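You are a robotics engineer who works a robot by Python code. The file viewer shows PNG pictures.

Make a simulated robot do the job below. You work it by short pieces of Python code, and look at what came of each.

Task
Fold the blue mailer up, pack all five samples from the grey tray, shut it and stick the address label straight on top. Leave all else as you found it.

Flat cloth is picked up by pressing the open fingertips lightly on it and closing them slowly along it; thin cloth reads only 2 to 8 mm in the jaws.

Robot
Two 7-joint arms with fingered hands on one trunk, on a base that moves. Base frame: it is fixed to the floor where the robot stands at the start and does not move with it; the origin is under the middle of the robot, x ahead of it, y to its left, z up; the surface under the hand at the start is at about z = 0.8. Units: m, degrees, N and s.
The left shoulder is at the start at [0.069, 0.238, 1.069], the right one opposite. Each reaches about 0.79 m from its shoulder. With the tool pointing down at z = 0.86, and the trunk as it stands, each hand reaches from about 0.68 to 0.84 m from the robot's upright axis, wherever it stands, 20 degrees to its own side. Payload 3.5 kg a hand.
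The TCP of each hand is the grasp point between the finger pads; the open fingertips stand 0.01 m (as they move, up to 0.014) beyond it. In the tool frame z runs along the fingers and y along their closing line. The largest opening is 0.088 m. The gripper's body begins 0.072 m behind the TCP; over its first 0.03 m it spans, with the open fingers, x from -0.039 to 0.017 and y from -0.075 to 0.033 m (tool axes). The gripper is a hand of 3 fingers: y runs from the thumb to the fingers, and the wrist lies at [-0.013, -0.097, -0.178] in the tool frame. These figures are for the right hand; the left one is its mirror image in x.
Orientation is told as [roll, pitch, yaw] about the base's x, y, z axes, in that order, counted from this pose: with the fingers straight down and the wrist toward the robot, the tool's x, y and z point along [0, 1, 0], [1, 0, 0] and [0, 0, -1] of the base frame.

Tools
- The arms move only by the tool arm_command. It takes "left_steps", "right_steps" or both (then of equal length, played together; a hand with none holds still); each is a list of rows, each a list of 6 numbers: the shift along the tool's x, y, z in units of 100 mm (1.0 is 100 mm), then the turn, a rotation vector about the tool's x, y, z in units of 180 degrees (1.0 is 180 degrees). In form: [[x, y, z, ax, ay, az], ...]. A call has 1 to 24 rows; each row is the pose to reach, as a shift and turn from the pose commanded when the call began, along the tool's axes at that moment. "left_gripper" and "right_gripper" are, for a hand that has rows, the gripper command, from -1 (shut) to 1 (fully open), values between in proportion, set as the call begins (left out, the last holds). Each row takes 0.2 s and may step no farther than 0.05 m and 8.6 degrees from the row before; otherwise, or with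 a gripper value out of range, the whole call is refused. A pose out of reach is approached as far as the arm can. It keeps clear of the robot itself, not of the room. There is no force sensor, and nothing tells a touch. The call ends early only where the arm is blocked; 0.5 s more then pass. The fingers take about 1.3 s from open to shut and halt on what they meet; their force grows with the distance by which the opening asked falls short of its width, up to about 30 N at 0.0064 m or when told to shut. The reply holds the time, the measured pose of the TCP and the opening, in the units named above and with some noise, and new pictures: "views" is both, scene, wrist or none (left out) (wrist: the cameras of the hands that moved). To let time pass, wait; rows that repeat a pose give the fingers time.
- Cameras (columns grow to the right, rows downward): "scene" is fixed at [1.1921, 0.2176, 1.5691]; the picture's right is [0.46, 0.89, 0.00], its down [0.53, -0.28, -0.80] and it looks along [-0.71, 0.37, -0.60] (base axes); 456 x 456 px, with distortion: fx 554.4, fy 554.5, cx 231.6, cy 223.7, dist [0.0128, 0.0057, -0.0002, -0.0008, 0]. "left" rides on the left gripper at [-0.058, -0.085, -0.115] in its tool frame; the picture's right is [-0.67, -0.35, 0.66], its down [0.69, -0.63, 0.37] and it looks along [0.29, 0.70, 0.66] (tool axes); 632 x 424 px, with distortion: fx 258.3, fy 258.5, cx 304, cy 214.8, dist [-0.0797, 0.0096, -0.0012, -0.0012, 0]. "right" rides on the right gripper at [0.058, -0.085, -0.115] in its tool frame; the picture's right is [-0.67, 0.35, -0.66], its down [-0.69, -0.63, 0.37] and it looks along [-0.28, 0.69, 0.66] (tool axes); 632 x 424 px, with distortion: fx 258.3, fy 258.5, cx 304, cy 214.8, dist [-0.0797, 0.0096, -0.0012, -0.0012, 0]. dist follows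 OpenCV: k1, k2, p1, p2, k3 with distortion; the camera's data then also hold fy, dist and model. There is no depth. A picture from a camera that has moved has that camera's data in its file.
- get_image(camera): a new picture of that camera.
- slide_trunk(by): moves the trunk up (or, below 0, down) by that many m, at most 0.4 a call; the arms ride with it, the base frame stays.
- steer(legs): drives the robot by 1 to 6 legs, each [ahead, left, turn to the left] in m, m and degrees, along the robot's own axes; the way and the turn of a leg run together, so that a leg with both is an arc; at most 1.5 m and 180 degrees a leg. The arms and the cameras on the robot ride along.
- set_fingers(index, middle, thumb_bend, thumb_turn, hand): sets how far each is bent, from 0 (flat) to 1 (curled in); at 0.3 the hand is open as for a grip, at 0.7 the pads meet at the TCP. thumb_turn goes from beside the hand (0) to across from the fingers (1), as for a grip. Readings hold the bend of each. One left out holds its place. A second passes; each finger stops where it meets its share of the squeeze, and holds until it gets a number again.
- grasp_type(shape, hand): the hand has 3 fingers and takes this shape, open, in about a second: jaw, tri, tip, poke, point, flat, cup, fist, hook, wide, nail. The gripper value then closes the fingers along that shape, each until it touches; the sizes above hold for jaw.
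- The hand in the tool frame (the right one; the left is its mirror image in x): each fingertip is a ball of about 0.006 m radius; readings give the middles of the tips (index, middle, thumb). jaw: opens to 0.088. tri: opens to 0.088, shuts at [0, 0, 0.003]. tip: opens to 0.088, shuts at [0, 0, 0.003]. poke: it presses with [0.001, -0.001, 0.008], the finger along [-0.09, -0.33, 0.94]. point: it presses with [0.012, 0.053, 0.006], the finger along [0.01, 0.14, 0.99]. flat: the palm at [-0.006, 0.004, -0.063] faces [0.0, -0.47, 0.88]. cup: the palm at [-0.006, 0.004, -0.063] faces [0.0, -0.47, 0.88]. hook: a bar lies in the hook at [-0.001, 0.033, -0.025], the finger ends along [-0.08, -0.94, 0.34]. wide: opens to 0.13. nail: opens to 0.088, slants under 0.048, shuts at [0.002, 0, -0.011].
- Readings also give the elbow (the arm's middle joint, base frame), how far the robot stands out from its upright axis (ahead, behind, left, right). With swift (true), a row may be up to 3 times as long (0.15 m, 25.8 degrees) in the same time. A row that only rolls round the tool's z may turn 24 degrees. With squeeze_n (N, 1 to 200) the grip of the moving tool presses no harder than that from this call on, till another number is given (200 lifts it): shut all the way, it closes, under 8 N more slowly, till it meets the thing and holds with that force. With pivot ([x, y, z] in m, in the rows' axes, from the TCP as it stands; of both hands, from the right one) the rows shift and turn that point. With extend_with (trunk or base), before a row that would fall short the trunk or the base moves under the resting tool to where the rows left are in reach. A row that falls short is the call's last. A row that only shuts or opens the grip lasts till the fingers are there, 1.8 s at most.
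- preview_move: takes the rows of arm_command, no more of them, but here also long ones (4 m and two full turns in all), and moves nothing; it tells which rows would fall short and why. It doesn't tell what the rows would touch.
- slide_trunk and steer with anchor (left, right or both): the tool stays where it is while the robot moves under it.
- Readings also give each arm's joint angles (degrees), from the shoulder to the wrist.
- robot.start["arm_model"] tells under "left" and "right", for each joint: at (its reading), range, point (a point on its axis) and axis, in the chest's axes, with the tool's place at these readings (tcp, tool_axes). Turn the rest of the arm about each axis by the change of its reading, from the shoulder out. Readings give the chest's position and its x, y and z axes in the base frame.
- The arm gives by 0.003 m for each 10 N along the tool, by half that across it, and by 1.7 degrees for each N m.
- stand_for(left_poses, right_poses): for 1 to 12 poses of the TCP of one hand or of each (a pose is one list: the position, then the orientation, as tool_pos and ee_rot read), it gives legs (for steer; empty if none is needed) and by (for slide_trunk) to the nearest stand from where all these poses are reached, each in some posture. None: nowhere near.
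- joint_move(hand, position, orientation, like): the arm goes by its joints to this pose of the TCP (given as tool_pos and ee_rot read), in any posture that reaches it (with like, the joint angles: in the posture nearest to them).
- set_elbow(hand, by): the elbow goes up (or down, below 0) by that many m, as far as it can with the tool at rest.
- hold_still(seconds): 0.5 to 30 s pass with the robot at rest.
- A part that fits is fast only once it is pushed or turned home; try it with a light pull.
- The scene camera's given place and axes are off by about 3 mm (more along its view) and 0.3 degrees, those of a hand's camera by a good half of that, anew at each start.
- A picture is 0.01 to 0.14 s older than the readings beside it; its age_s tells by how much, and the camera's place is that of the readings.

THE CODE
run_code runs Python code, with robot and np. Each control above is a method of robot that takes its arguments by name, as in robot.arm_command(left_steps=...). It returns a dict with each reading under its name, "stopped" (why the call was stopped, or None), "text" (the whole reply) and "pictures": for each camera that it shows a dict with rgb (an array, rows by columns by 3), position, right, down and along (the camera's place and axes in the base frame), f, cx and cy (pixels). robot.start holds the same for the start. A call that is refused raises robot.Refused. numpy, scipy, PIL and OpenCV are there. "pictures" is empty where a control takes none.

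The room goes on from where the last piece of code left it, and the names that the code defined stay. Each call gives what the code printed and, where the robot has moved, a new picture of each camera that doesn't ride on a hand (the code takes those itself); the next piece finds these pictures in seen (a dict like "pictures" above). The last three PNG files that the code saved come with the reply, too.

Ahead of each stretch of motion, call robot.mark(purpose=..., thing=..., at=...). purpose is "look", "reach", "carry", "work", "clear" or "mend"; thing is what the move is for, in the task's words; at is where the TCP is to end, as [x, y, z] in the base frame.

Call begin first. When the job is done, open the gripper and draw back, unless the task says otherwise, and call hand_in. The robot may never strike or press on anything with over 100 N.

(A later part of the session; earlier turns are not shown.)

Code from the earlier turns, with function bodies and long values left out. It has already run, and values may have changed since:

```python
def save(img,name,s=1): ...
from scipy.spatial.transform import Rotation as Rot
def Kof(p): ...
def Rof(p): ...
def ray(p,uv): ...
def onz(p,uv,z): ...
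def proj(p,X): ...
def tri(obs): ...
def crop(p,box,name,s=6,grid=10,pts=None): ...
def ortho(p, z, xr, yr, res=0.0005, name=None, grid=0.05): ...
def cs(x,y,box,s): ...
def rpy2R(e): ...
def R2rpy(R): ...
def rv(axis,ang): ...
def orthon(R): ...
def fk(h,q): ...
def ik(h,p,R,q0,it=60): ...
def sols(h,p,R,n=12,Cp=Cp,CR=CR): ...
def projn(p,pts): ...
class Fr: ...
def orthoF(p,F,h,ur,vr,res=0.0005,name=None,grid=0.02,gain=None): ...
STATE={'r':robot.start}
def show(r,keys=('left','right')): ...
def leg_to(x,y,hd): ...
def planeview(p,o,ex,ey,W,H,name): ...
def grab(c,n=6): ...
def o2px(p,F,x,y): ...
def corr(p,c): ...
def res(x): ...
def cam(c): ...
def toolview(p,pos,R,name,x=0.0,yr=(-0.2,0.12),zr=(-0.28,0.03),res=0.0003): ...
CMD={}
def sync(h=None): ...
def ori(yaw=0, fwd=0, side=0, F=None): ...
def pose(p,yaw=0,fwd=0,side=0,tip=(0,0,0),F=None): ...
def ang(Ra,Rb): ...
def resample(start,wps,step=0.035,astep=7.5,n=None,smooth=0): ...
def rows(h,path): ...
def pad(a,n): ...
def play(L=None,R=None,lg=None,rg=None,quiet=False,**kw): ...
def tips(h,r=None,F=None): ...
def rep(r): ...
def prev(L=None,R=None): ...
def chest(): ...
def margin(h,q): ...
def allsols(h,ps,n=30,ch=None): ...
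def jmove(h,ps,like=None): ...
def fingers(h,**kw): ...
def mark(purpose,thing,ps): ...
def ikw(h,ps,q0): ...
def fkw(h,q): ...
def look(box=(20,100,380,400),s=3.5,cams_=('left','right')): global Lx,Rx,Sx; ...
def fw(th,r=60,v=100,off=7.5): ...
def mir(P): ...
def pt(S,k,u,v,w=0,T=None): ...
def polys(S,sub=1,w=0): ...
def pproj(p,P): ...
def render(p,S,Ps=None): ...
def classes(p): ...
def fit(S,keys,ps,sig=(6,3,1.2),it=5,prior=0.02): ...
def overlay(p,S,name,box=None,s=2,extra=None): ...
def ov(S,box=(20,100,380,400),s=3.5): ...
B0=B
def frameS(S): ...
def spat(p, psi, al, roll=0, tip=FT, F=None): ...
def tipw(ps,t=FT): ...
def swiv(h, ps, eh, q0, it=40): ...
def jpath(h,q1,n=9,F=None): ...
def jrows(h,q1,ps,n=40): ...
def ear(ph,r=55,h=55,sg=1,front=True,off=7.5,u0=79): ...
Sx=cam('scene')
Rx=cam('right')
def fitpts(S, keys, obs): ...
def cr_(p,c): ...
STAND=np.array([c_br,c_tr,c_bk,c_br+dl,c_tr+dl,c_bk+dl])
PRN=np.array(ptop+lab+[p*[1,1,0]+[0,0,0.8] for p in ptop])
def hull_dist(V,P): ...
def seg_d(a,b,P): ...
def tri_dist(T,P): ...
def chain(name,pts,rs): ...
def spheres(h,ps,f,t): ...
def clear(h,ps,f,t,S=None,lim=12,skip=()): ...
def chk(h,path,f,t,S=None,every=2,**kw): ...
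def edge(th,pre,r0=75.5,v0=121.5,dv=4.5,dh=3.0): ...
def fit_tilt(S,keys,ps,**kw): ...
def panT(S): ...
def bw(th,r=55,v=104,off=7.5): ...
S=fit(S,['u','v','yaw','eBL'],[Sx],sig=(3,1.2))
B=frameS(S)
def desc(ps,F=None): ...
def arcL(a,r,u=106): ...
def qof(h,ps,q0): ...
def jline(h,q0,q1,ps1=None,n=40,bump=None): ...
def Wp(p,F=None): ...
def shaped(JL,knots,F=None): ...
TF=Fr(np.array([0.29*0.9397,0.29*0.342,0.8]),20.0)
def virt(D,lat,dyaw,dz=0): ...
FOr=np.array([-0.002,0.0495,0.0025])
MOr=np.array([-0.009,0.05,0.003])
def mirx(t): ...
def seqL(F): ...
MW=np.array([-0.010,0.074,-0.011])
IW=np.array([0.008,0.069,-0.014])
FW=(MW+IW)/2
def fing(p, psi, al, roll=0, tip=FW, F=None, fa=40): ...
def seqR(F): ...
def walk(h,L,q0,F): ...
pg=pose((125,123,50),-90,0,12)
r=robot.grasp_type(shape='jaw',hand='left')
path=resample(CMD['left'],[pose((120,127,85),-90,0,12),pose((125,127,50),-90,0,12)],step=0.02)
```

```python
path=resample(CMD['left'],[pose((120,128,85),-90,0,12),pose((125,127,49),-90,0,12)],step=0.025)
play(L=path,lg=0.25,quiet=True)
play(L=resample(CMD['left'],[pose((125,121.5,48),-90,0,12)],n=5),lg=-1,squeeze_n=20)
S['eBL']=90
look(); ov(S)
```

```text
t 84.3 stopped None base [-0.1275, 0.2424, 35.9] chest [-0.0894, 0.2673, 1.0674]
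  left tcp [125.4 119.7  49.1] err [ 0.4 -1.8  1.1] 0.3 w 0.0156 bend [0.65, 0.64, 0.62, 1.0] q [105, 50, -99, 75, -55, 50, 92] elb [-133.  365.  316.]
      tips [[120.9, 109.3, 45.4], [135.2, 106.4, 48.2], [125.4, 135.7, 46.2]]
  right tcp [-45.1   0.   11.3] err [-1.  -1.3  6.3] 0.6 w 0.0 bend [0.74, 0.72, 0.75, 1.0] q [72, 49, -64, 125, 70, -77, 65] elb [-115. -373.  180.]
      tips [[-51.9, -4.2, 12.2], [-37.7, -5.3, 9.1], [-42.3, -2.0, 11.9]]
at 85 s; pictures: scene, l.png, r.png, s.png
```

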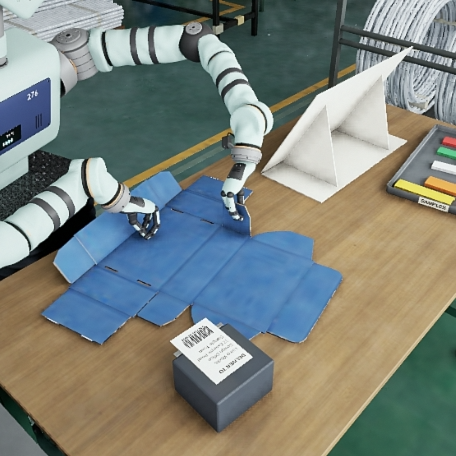

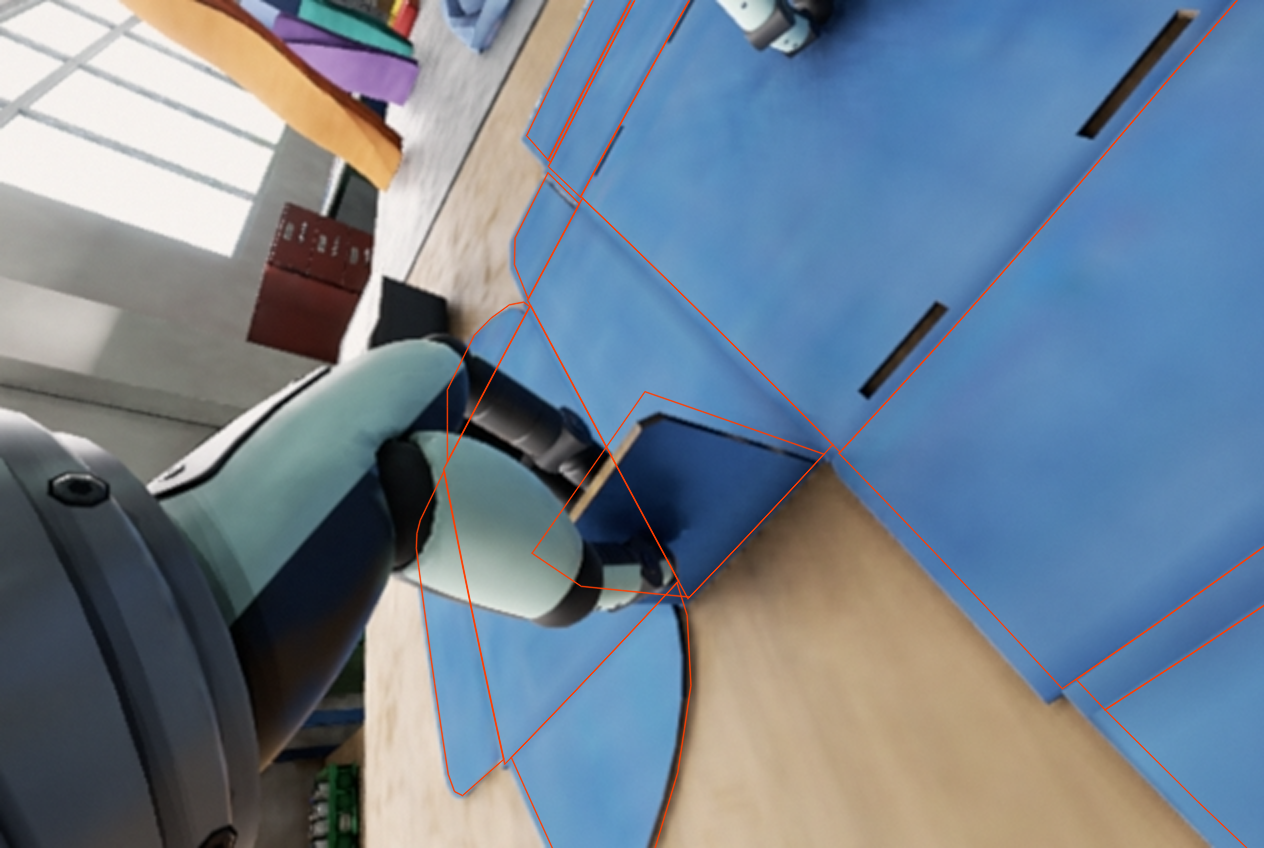

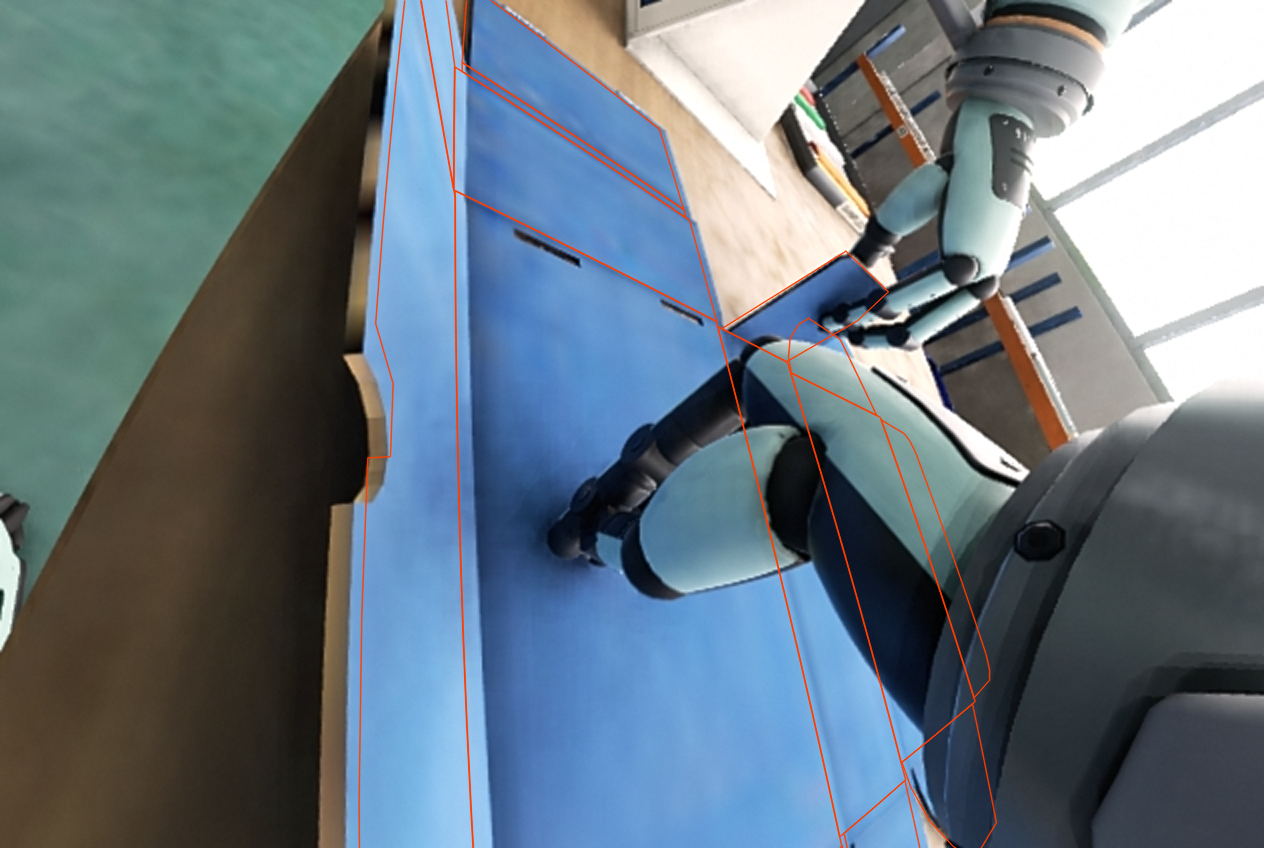

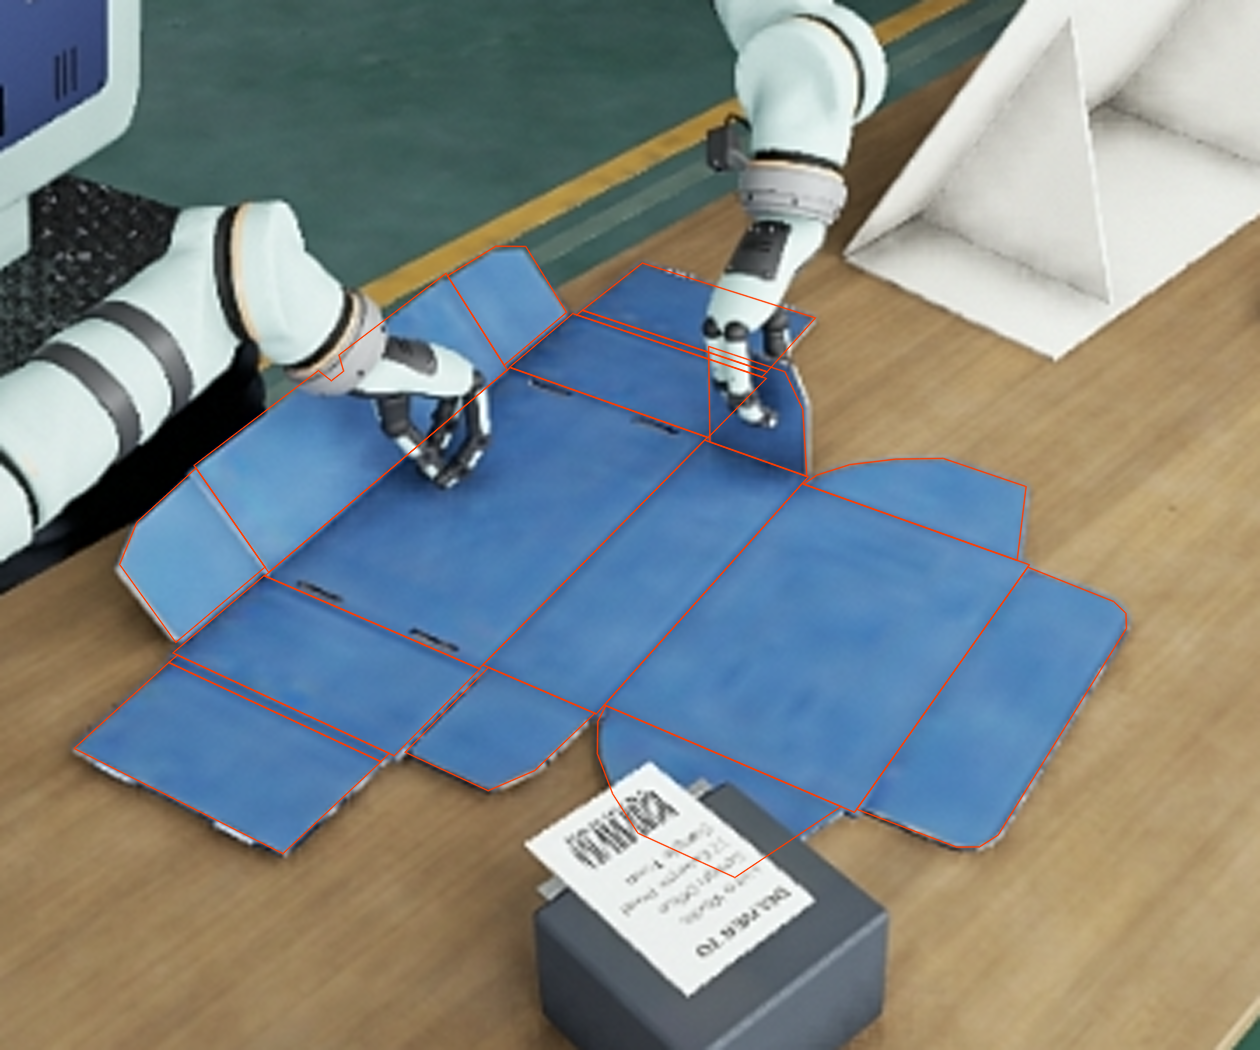

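```python
def S_from_frame(F,S):
    o=B0.l(F.o)*1000; S2=dict(S); S2['u'],S2['v'],S2['yaw']=o[0],o[1],F.yaw-B0.yaw; return S2
BT=Fr(TF.w(np.array([0.045,0.390,0])),20.4)
def interpF(F0,F1,a,b): return Fr(F0.o*(1-a)+F1.o*a,F0.yaw*(1-b)+F1.yaw*b)
def carry(ps,F0,F1): return (F1.w(F0.l(ps[0])),F1.R@F0.R.T@ps[1])
N=10
ts=np.linspace(0,1,N+1)[1:]; sm=lambda t:t*t*(3-2*t)
Fs=[interpF(B,BT,0.5*t+0.5*sm(t),sm(np.clip((t-0.2)/0.8,0,1))) for t in ts]
Lp_=[carry(CMD['left'],B,F) for F in Fs]
for F in Fs:
    Pz=polys(S_from_frame(F,S),sub=1)
    allp=np.concatenate([v for k,v in Pz.items()])
    print(round(hull_dist(PRN,allp).min()*1000),round(hull_dist(STAND,allp).min()*1000),end=' | ')
up=(CMD['right'][0]+np.array([0,0,0.028]),CMD['right'][1])
hov=pose((20,0,32),48,F=BT)
Rp_=resample(CMD['right'],[up],n=2)+resample(up,[hov],n=N)
Lp_=[CMD['left']]*2+Lp_
prev(L=Lp_,R=Rp_)
```

```text
6 72 | 13 72 | 23 71 | 37 71 | 52 71 | 59 72 | 47 73 | 42 74 | 41 76 | 44 76 | every row is in reach
left fingertips at the last pose, as now bent (base frame): [[0.253, 0.632, 0.844], [0.267, 0.637, 0.847], [0.254, 0.647, 0.846]]
right fingertips at the last pose, as now bent (base frame): [[0.194, 0.483, 0.832], [0.208, 0.485, 0.829], [0.203, 0.487, 0.831]]
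at 85 s; pictures: scene
```

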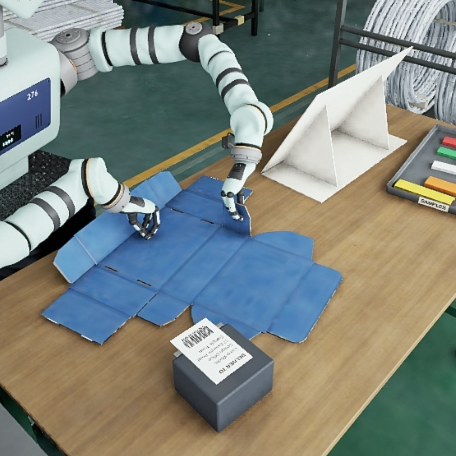

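```python
mark('carry','blue mailer blank',Lp_[-1])
play(L=Lp_,R=Rp_)
S=S_from_frame(BT,S); B=frameS(S)
look()
S=fit(S,['u','v','yaw'],[Sx]); 
print(TF.l(frameS(S).o)*1000, frameS(S).yaw)
ov(S)
```

```text
t 88.5 stopped None base [-0.1275, 0.2424, 35.9] chest [-0.0894, 0.2685, 1.067]
  left tcp [ 46.5 119.8  48.5] err [ 0.7 -0.9  0.5] 0.4 w 0.0 bend [0.7, 0.71, 0.69, 1.0] q [107, 59, -101, 94, -55, 47, 89] elb [-159.  402.  336.]
      tips [[42.5, 116.5, 44.8], [55.0, 114.8, 49.0], [47.0, 125.8, 46.4]]
  right tcp [-82.7  23.8  30.8] err [-0.3 -0.2 -1.2] 0.3 w 0.0 bend [0.74, 0.71, 0.76, 1.0] q [79, 41, -69, 132, 71, -102, 105] elb [ -96. -325.  189.]
      tips [[-91.2, 22.4, 31.3], [-76.2, 16.8, 27.4], [-79.3, 21.3, 31.3]]
{'u': -85.2, 'v': -10.5, 'yaw': -7.2, 'F': 55.0, 'h': 0.0, 'rx': 0.0, 'ry': 0.0, 'Bk': 0.0, 'eFL': 0.0, 'eFR': 0.0, 'eBL': 90.0, 'lid': 0.0} 36
[ 77.33757616 366.43896386   0.        ] 35.846923344697714
at 88 s; pictures: scene, l.png, r.png, s.png
```

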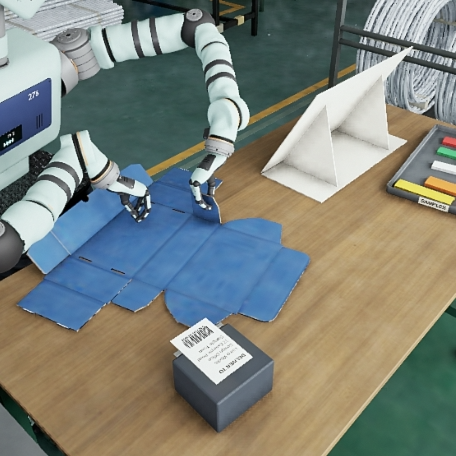

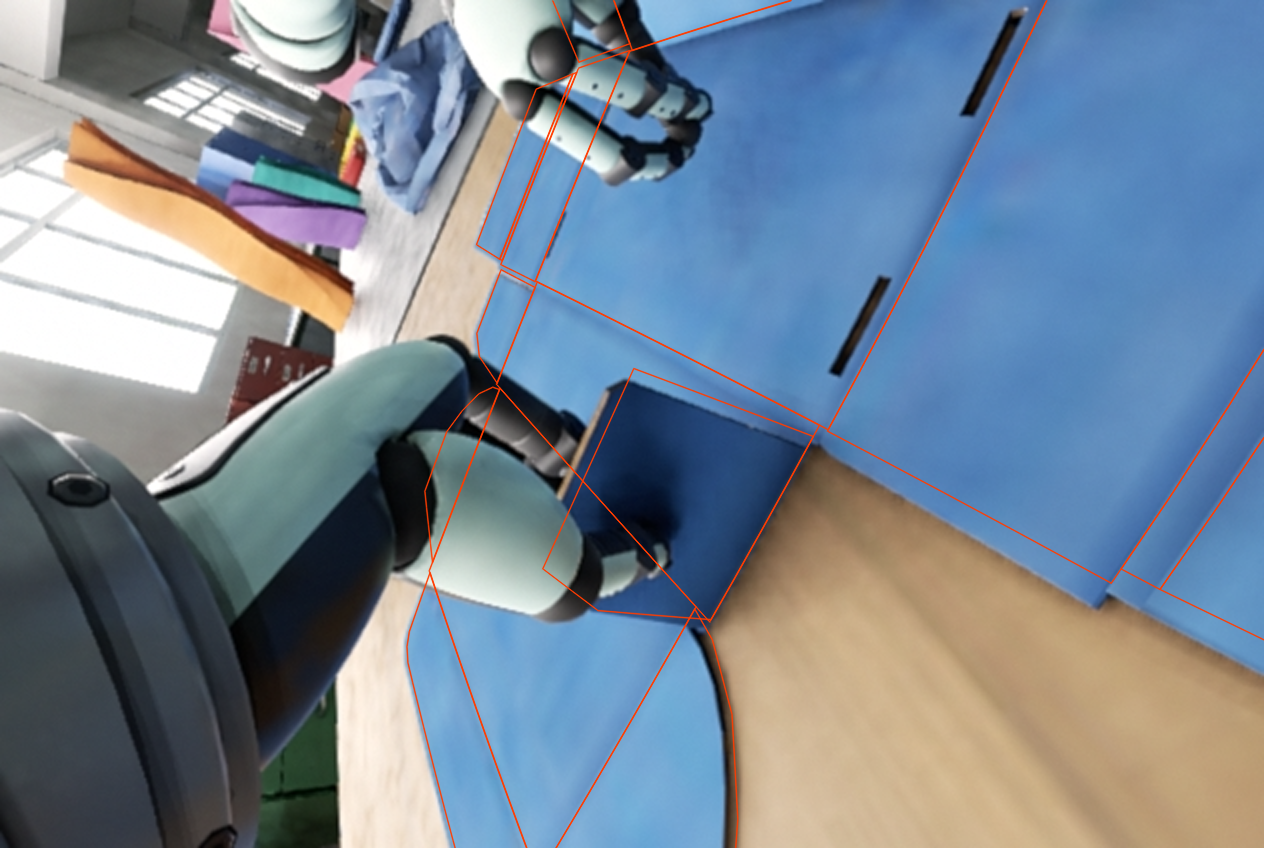

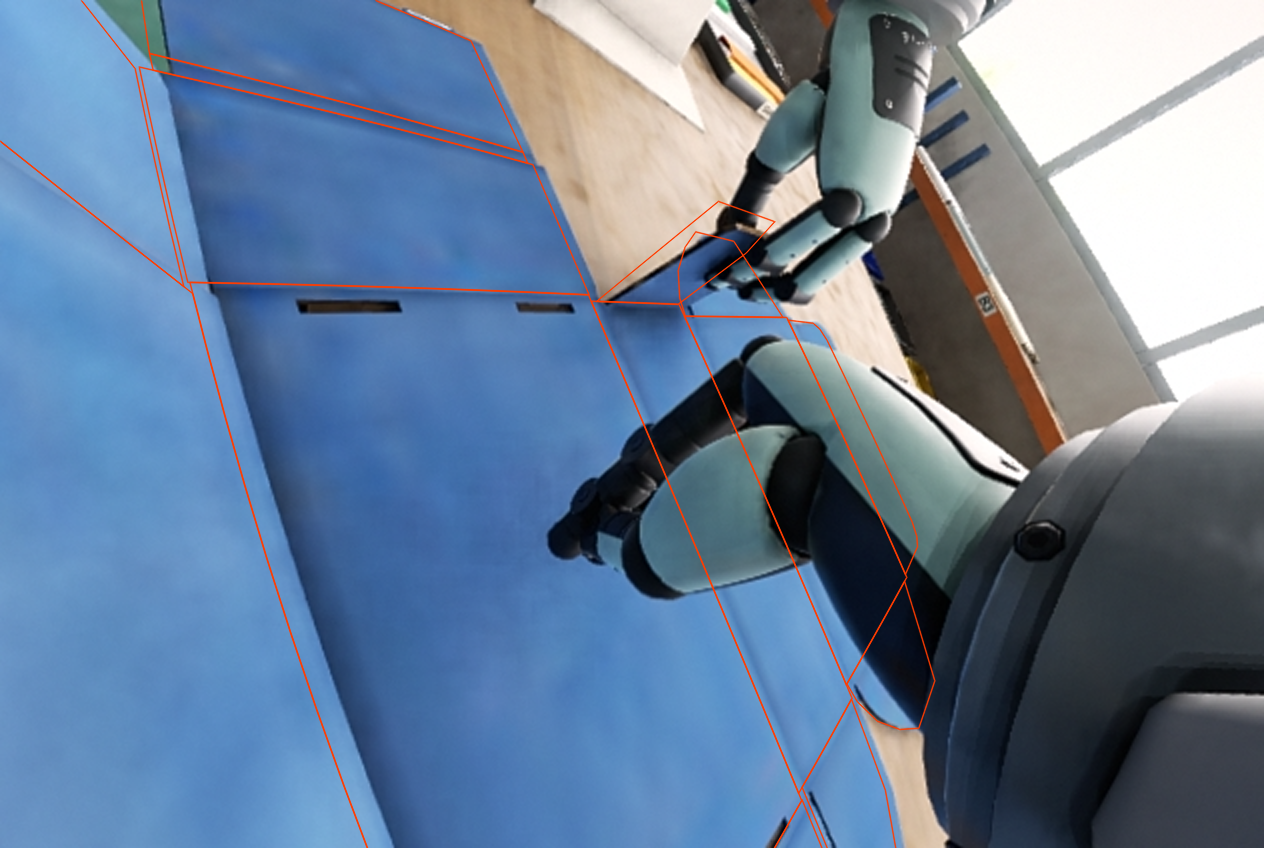

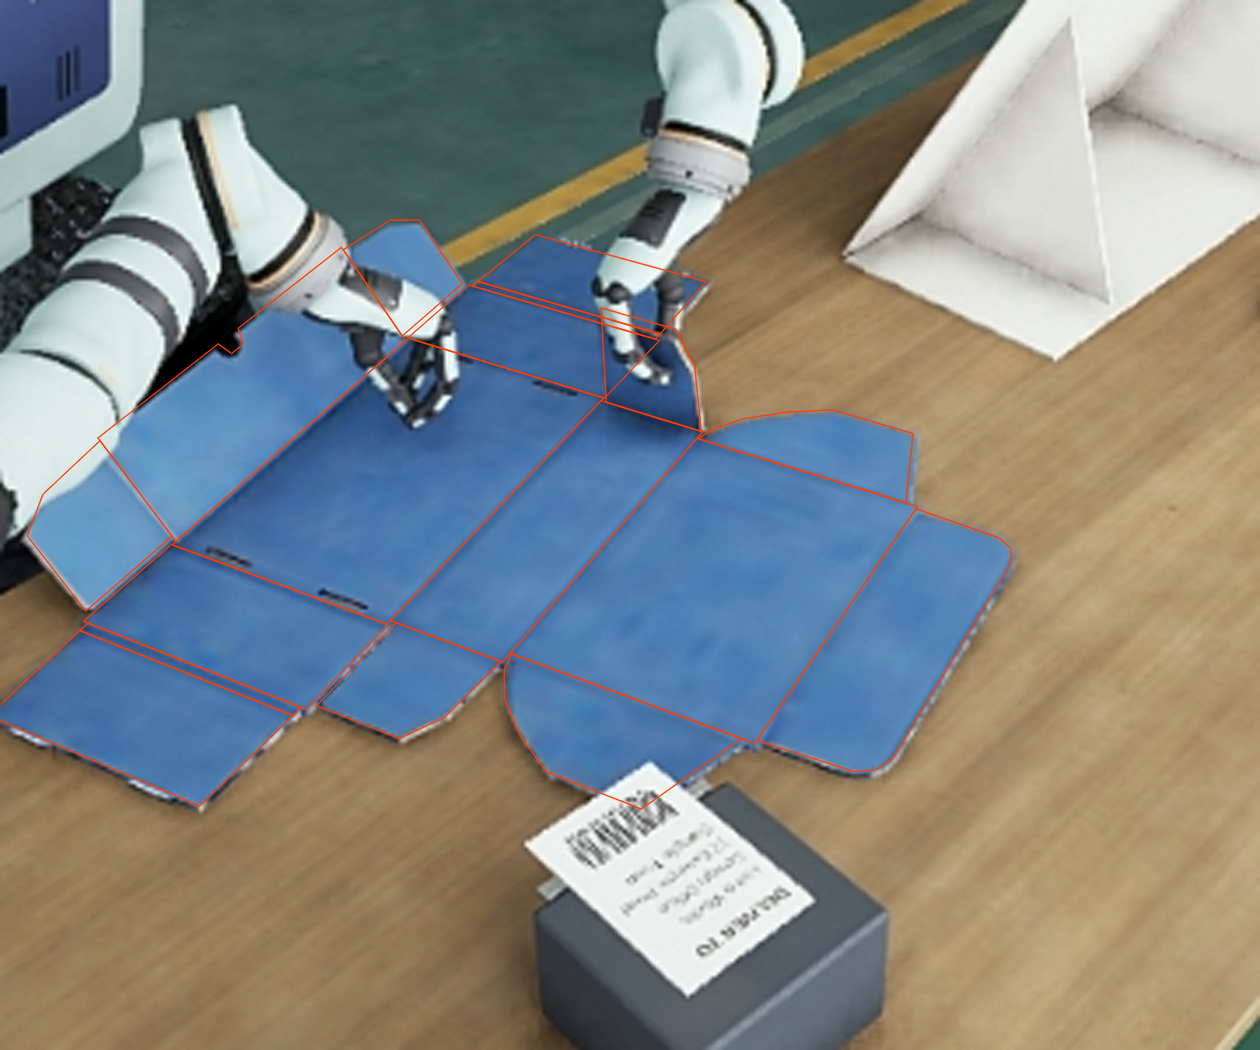

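```python
for uv in [(128,32),(70,45),(20,50),(215,55),(252,25)]: print(uv,np.round(onz(Sx,np.array(uv,float),0.0),2))
tg=BT.w(np.array([-0.575,-0.020,0])); print(tg)
lg_=leg_to(tg[0],tg[1],20.4); print(lg_)
B=frameS(S); rep(STATE['r'])
S1_=fit(S,['u','v','yaw','eBL'],[Sx,Lx,Rx])
```

```text
(128, 32) [-3.49  1.63  0.  ]
(70, 45) [-3.4  1.1  0. ]
(20, 50) [-3.46  0.72  0.  ]
(215, 55) [-2.66  2.05  0.  ]
(252, 25) [-3.17  2.67  0.  ]
[-0.35055439  0.26187646  0.8       ]
[-0.18805479842844738, 0.12277968925316218, -15.5]
t 88.5 stopped None base [-0.1275, 0.2424, 35.9] chest [-0.0894, 0.2685, 1.067]
  left tcp [128.8 114.4  48.5] err [ 0.6 -1.   0.5] 0.4 w 0.0 bend [0.7, 0.71, 0.69, 1.0] q [107, 59, -101, 94, -55, 47, 89] elb [-60. 408. 336.]
      tips [[124.7, 111.3, 44.8], [137.1, 108.9, 49.0], [129.7, 120.3, 46.4]]
  right tcp [-5.7 26.  30.8] err [-0.3 -0.2 -1.2] 0.3 w 0.0 bend [0.74, 0.71, 0.76, 1.0] q [79, 41, -69, 132, 71, -102, 105] elb [ -39. -321.  189.]
      tips [[-14.3, 25.2, 31.3], [0.3, 18.7, 27.4], [-2.5, 23.3, 31.3]]
{'u': -82.5, 'v': -10.4, 'yaw': -7.9, 'F': 55.0, 'h': 0.0, 'rx': 0.0, 'ry': 0.0, 'Bk': 0.0, 'eFL': 0.0, 'eFR': 0.0, 'eBL': 100.7, 'lid': 0.0} 433
at 88 s; pictures: none, as the robot has not moved
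```

```python
mark('reach','front wall of the mailer',CMD['right'])
keep=dict(CMD)
r=robot.steer(legs=[lg_],anchor='both'); STATE['r']=r; print(r['text'][:300]); rep(r); sync()
look()
S=fit(dict(S,eBL=100),['u','v','yaw','eBL'],[Sx,Lx,Rx]); B=frameS(S)
print(TF.l(B.o)*1000,B.yaw)
ov(S,(0,100,380,400),3)
```

```text
time: 93.6
left_tool_pos: [0.2611, 0.6392, 0.8499]
left_ee_rot: [12.0, 0.2, -69.5]
left_grip_width: 0.0
left_shape: jaw
left_bend: [0.71, 0.71, 0.69, 1.0]
left_fingertips: [[-0.0044, 0.0039, 0.0027], [0.0089, 0.0043, 0.0031], [0.0013, -0.0066, 0.0025]]
left_joint angles: [101.3, 39.2, -97.3, 39.9, -
t 93.6 stopped None base [-0.348, 0.2555, 20.9] chest [-0.3043, 0.276, 1.0679]
  left tcp [132.5 113.   49.9] err [ 4.4 -2.3  1.9] 0.2 w 0.0 bend [0.71, 0.71, 0.69, 1.0] q [101, 39, -97, 40, -52, 69, 71] elb [-123.  350.  282.]
      tips [[127.9, 110.3, 46.3], [140.4, 106.4, 48.7], [136.0, 118.9, 47.7]]
  right tcp [-3.7 25.8 30.8] err [ 1.7 -0.4 -1.2] 0.5 w 0.0 bend [0.74, 0.71, 0.76, 1.0] q [82, 35, -61, 86, 82, -70, 40] elb [-291. -238.  194.]
      tips [[-12.3, 24.9, 31.3], [2.4, 18.5, 27.3], [-0.4, 23.1, 31.3]]
{'u': -95.1, 'v': 14.9, 'yaw': -19.0, 'F': 55.0, 'h': 0.0, 'rx': 0.0, 'ry': 0.0, 'Bk': 0.0, 'eFL': 0.0, 'eFR': 0.0, 'eBL': 98.4, 'lid': 0.0} 480
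[ 58.24681957 385.99426221   0.        ] 24.02781198731483
at 94 s; pictures: scene, l.png, r.png, s.png
```

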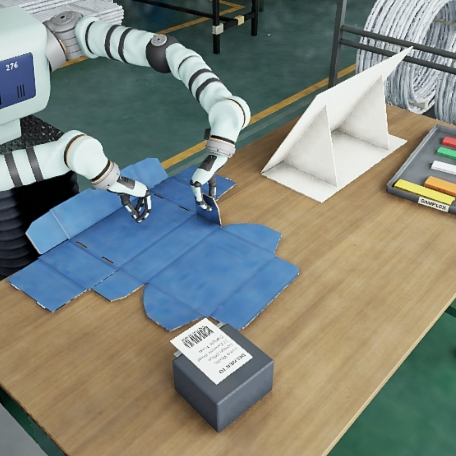

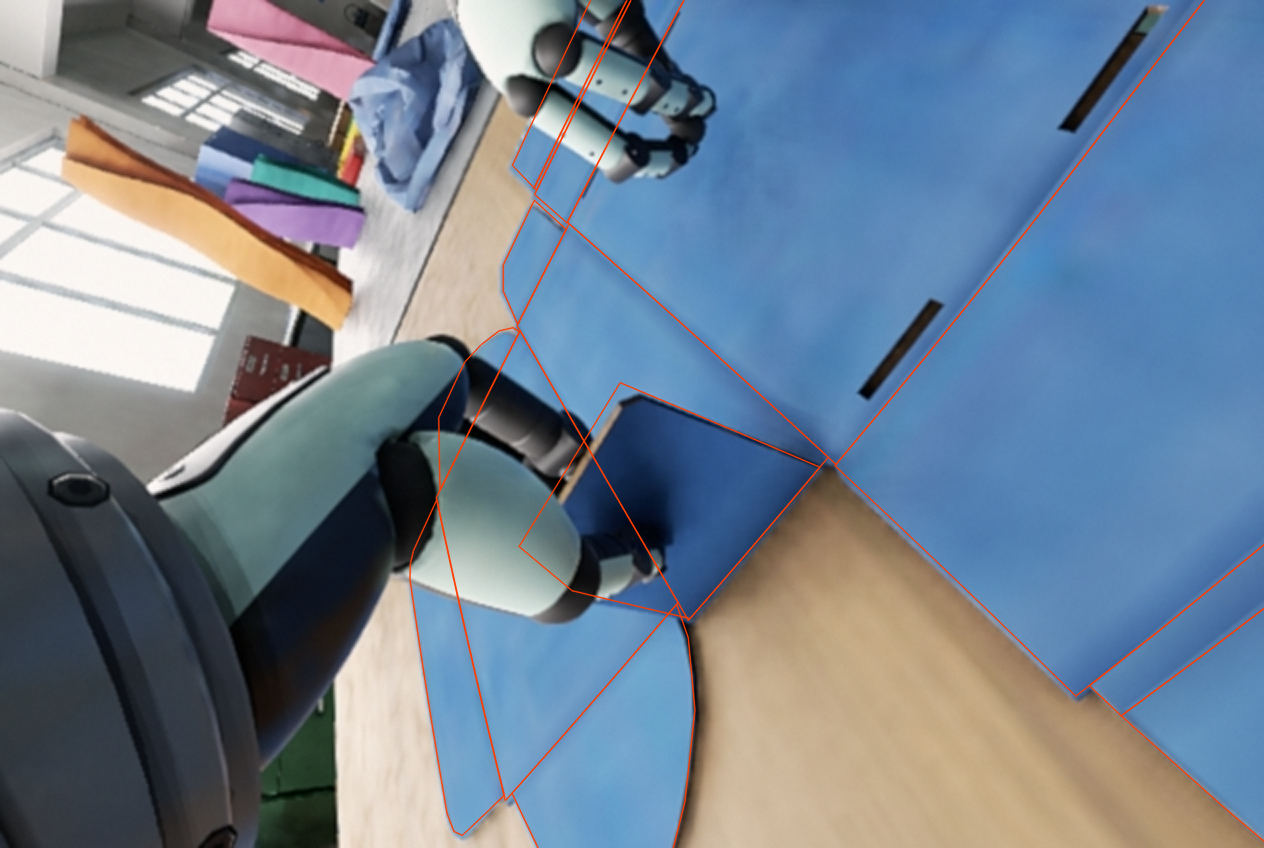

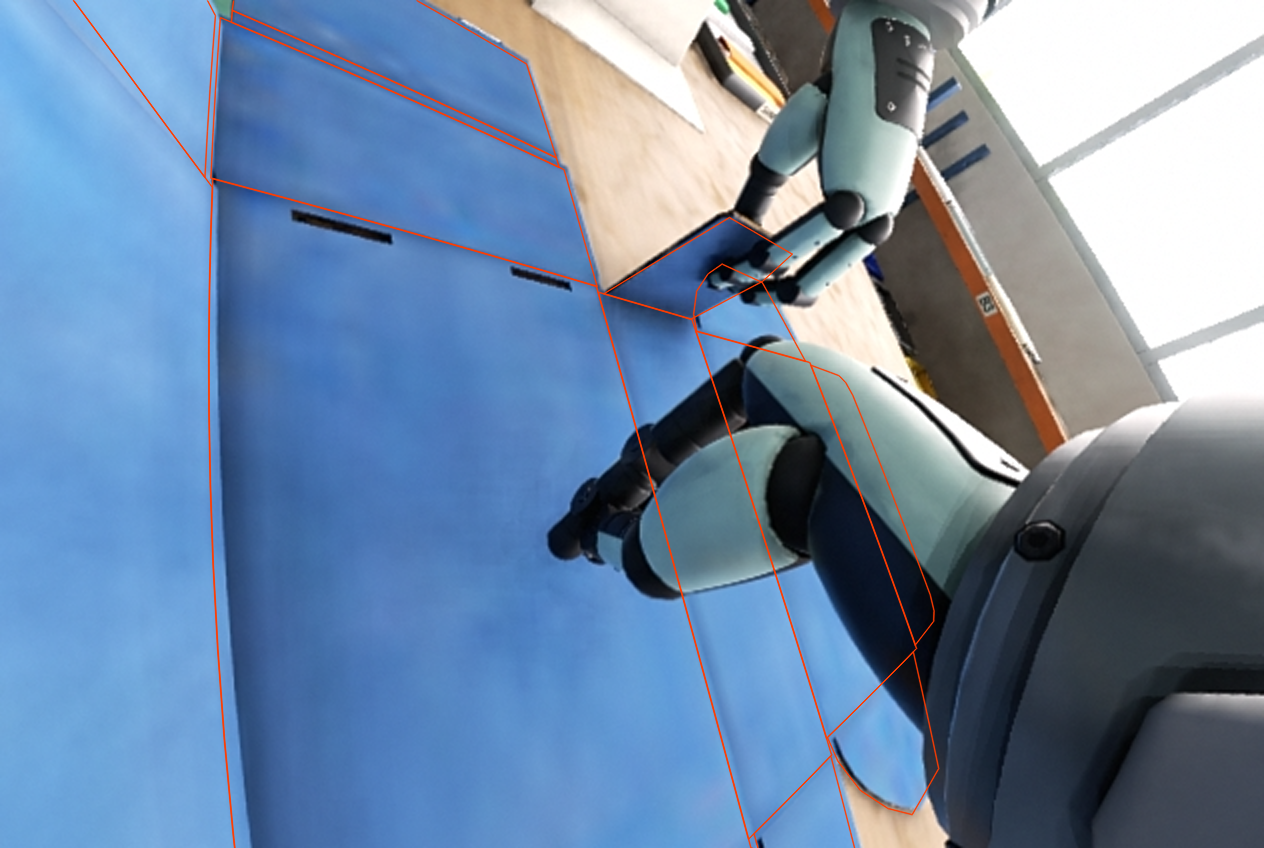

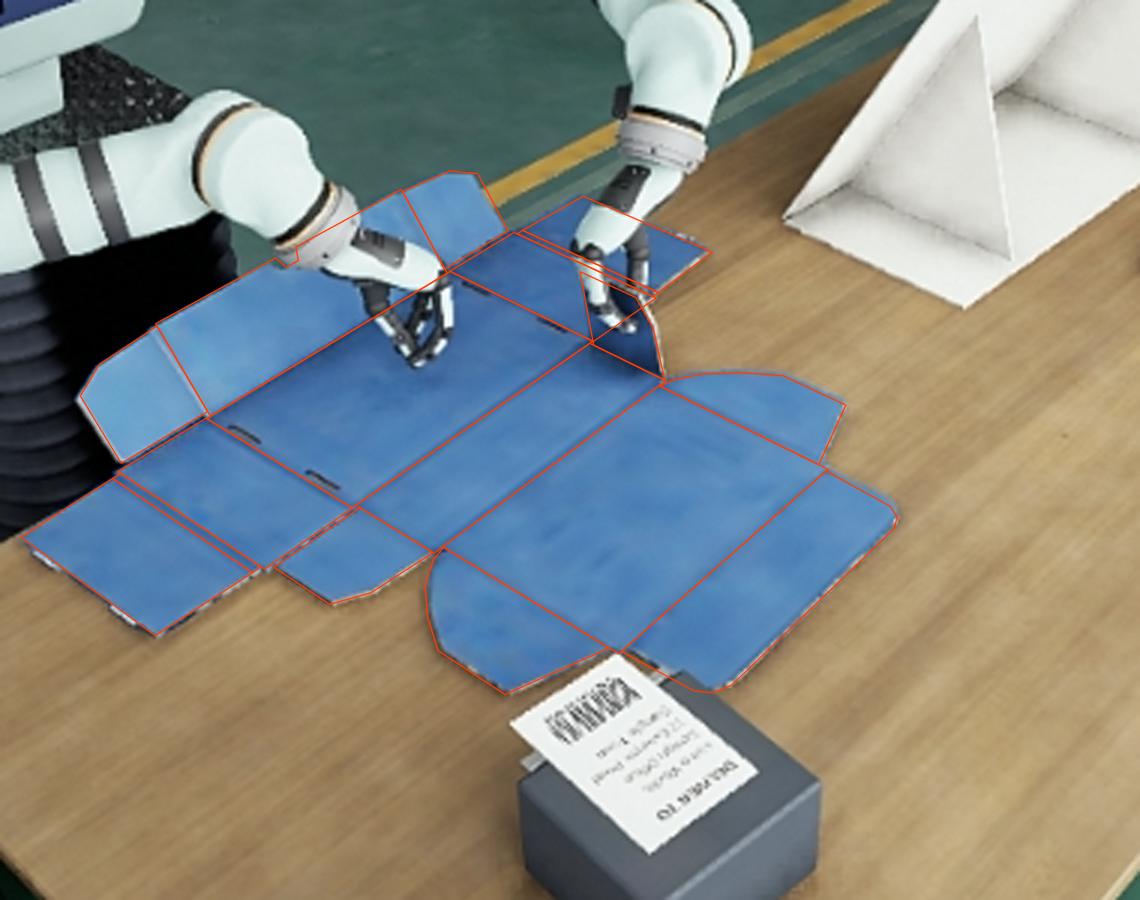

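```python
rep(STATE['r'])
BT=Fr(TF.w(np.array([0.045,0.390,0])),19.8)
ST=S_from_frame(BT,S)
for u_ in (-55,-60,-65,-70):
    print(u_,clear('right',pose((u_,-60,17),62,F=BT),'shut','shut',ST,lim=15),'|',clear('right',pose((u_,-60,17),62,F=BT),'shut','shut',S,lim=15))
print(B.l(CMD['left'][0])*1000, BT.l(CMD['left'][0])*1000)
```

```text
t 93.6 stopped None base [-0.348, 0.2555, 20.9] chest [-0.3043, 0.276, 1.0679]
  left tcp [124.2 116.9  49.9] err [0. 0. 0.] 0.0 w 0.0 bend [0.71, 0.71, 0.69, 1.0] q [101, 39, -97, 40, -52, 69, 71] elb [-174.  296.  282.]
      tips [[120.3, 113.3, 46.3], [133.3, 112.1, 48.7], [126.4, 123.4, 47.7]]
  right tcp [ 8.8  3.6 30.8] err [0. 0. 0.] 0.0 w 0.0 bend [0.74, 0.71, 0.76, 1.0] q [82, 35, -61, 86, 82, -70, 40] elb [-218. -314.  194.]
      tips [[0.6, 1.0, 31.3], [16.2, -2.3, 27.3], [12.5, 1.6, 31.3]]
-55 table:mid 14,midtip 8 | base:mid 11,midtip 5,idxtip 5,th 12,thtip 5 | table:mid 14,midtip 8 | base:mid 11,midtip 5,idxtip 5,th 12,thtip 5 | F:midtip 14,idx 14,idxtip 4,th 4,thtip 2
-60 table:mid 14,midtip 8 | base:mid 11,midtip 5,idxtip 5,th 12,thtip 5 | F:idxtip 14,th 14,thtip 13 | table:mid 14,midtip 8 | base:mid 11,midtip 5,idxtip 5,th 13,thtip 5 | F:midtip 10,idx 10,idxtip 0,th 0,thtip -2
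-65 table:mid 14 | base:mid 11,midtip 5,idxtip 5,th 12,thtip 5 | F:idxtip 10,th 10,thtip 8 | table:mid 14 | base:mid 11,midtip 5,idxtip 6,th 14,thtip 7 | F:mid 12,midtip 6,idx 6,idxtip -4,th -4,thtip -6
-70 base:mid 11,midtip 5,idxtip 5,th 12,thtip 5 | F:idx 15,idxtip 6,th 6,thtip 4 | base:mid 11,midtip 5,idxtip 8,thtip 10 | F:mid 8,midtip 2,idx 2,idxtip -7,th -8,thtip -5
[124.24586648 116.9237      49.9       ] [128.54860768 121.80574543  49.9       ]
at 94 s; pictures: none, as the robot has not moved
```

```python
Rp_=resample(CMD['right'],[pose((-25,-45,21),58,F=BT),pose((-50,-62,17),62,F=BT)],step=0.03)+[pose((u_,-61,17),62,F=BT) for u_ in (-59,-66,-71)]
lt=pose((124.2,121.5,49.5),-90,0,12,F=BT)
Lp_=[CMD['left']]*(len(Rp_)-3)+resample(CMD['left'],[lt],n=3)
mark('carry','blue mailer blank',Rp_[-1])
play(L=Lp_,R=Rp_)
look()
S=fit(dict(ST,eBL=92),['u','v','yaw','eBL'],[Sx,Lx,Rx]); B=frameS(S)
print(TF.l(B.o)*1000,B.yaw)
ov(S,(0,100,380,400),3)
```

```text
t 96.0 stopped None base [-0.3479, 0.2555, 20.9] chest [-0.3042, 0.2755, 1.0679]
  left tcp [116.2 117.9  48. ] err [-3.7  0.9 -1.5] 0.4 w 0.0 bend [0.71, 0.71, 0.69, 1.0] q [101, 41, -97, 43, -52, 68, 72] elb [-175.  303.  284.]
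      tips [[111.7, 115.0, 43.7], [125.3, 112.9, 46.8], [118.5, 124.3, 45.9]]
  right tcp [-89.6 -51.3  16.3] err [-1.3 -0.6 -0.7] 0.4 w 0.0 bend [0.75, 0.71, 0.76, 1.0] q [72, 51, -59, 111, 85, -68, 32] elb [-264. -394.  187.]
      tips [[-97.0, -55.7, 16.9], [-81.0, -55.3, 12.9], [-85.5, -52.3, 16.8]]
{'u': -108.1, 'v': 28.8, 'yaw': -23.1, 'F': 55.0, 'h': 0.0, 'rx': 0.0, 'ry': 0.0, 'Bk': 0.0, 'eFL': 0.0, 'eFR': 0.0, 'eBL': 100.5, 'lid': 0.0} 496
[ 40.88760631 393.71617732   0.        ] 19.93684540786929
at 96 s; pictures: scene, l.png, r.png, s.png
```

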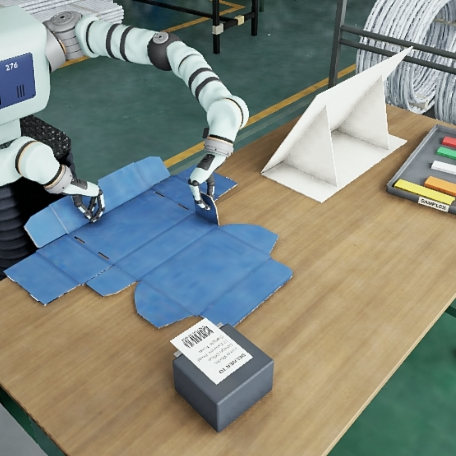

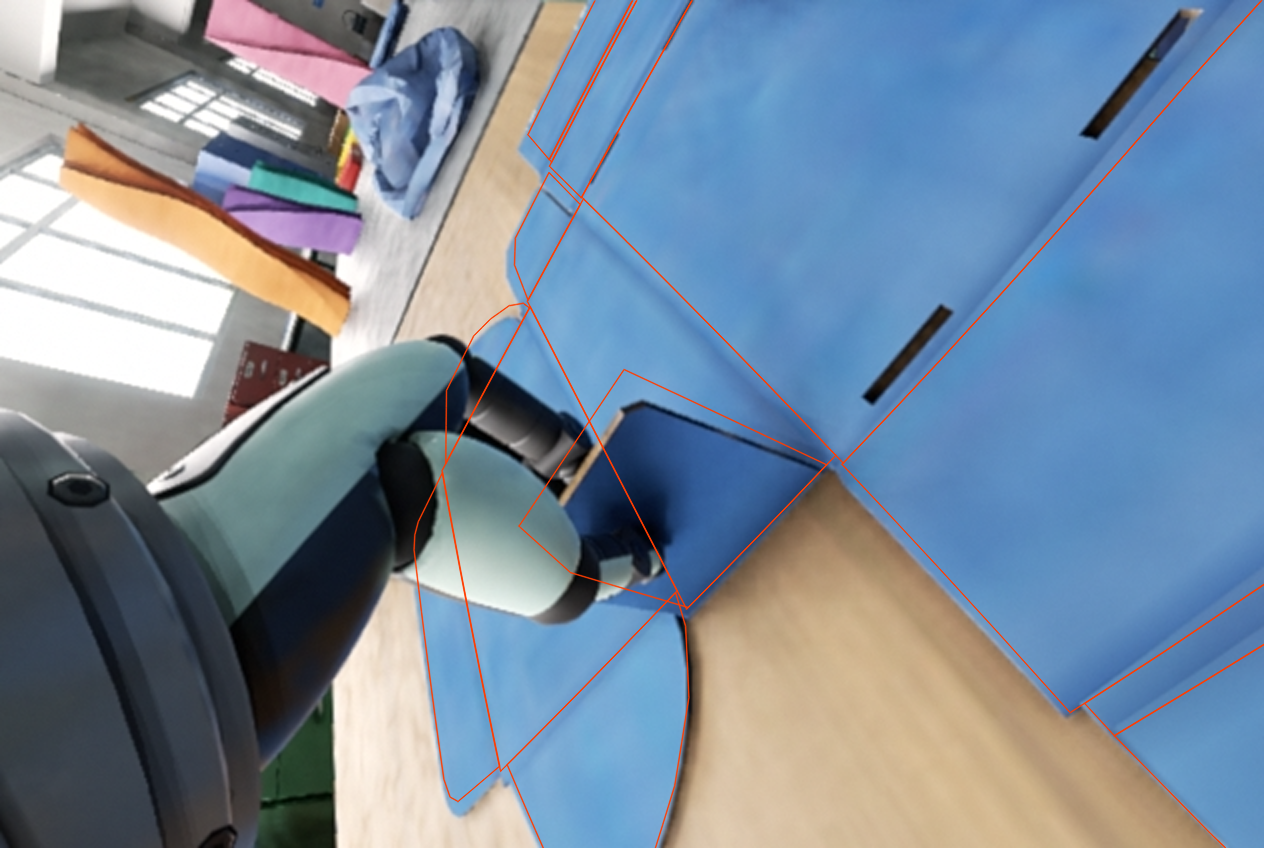

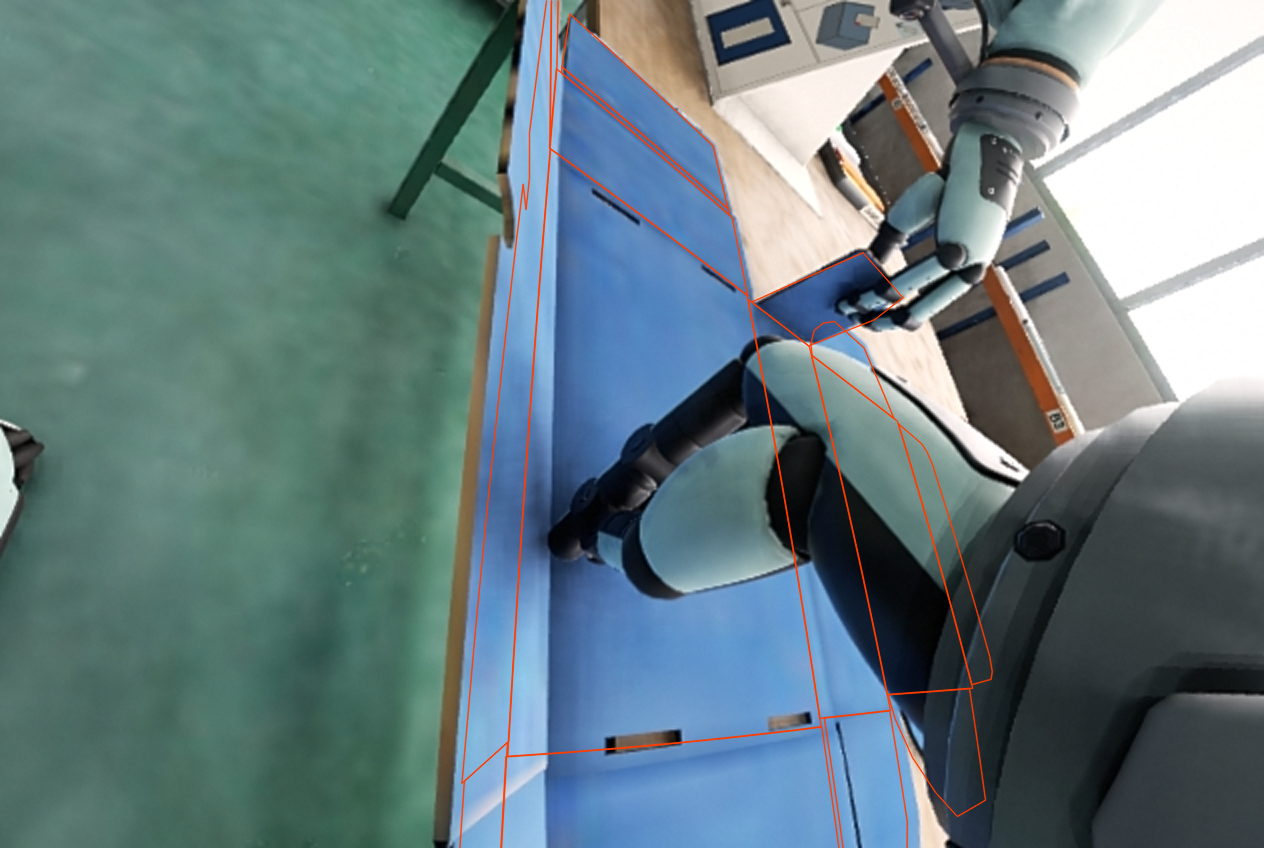

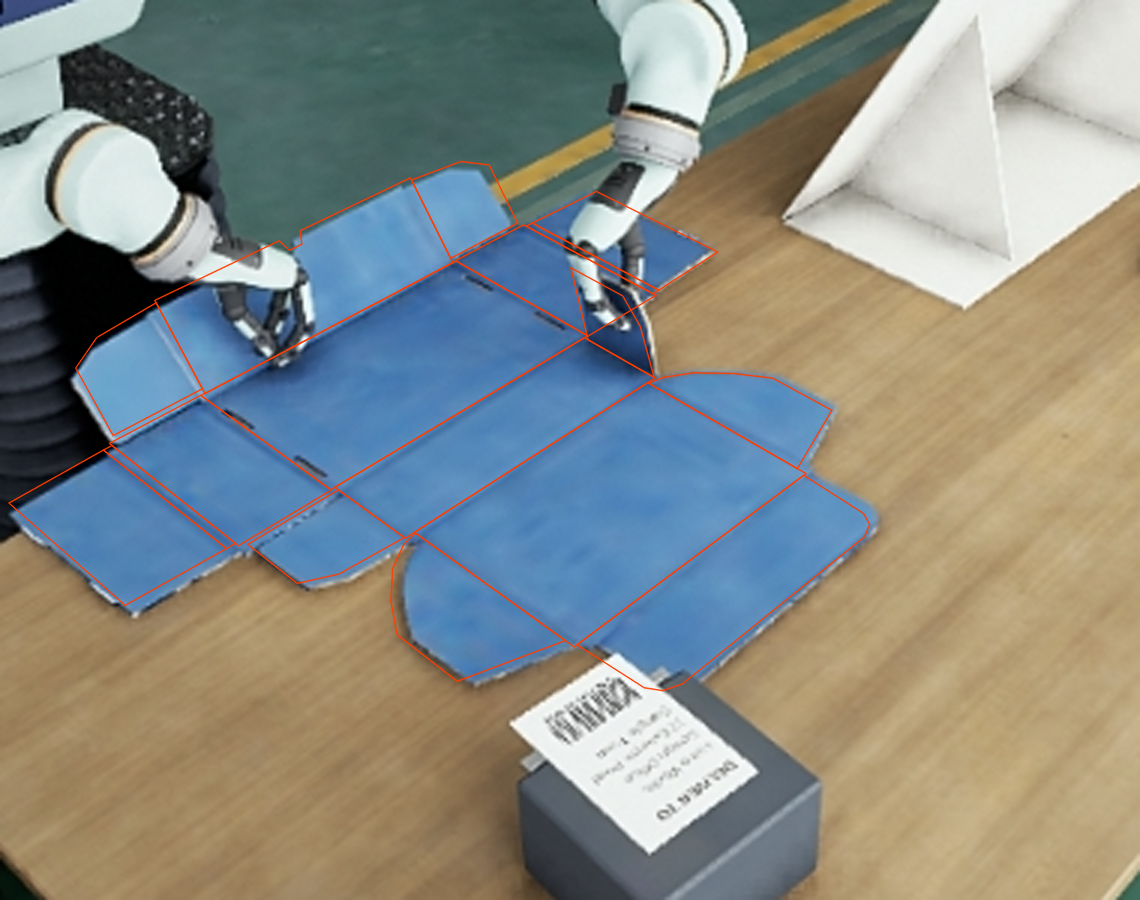

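```python
S2=fit(dict(S,u=S['u']+3,yaw=S['yaw']+0.8,eBL=92),['u','v','yaw'],[Sx]); print(TF.l(frameS(S2).o)*1000,frameS(S2).yaw)
S3=fit(S2,['u','v','yaw','eBL'],[Lx],sig=(3,1.2)); print(TF.l(frameS(S3).o)*1000,frameS(S3).yaw)
S4=fit(S2,['u','v','yaw','F'],[Rx],sig=(3,1.2)); print(TF.l(frameS(S4).o)*1000,frameS(S4).yaw)
ov(dict(S2,eBL=92),(0,100,380,400),3)
```

```text
{'u': -107.2, 'v': 25.6, 'yaw': -21.5, 'F': 55.0, 'h': 0.0, 'rx': 0.0, 'ry': 0.0, 'Bk': 0.0, 'eFL': 0.0, 'eFR': 0.0, 'eBL': 92.0, 'lid': 0.0} 33
[ 42.90735016 391.10499879   0.        ] 21.54329123415494
{'u': -103.9, 'v': 23.6, 'yaw': -21.6, 'F': 55.0, 'h': 0.0, 'rx': 0.0, 'ry': 0.0, 'Bk': 0.0, 'eFL': 0.0, 'eFR': 0.0, 'eBL': 91.2, 'lid': 0.0} 138
[ 46.74386244 390.51422402   0.        ] 21.426198220714042
{'u': -105.8, 'v': 19.4, 'yaw': -21.7, 'F': 49.6, 'h': 0.0, 'rx': 0.0, 'ry': 0.0, 'Bk': 0.0, 'eFL': 0.0, 'eFR': 0.0, 'eBL': 92.0, 'lid': 0.0} 105
[ 46.66812569 385.92422512   0.        ] 21.276997208403415
at 96 s; pictures: l.png, r.png, s.png
```

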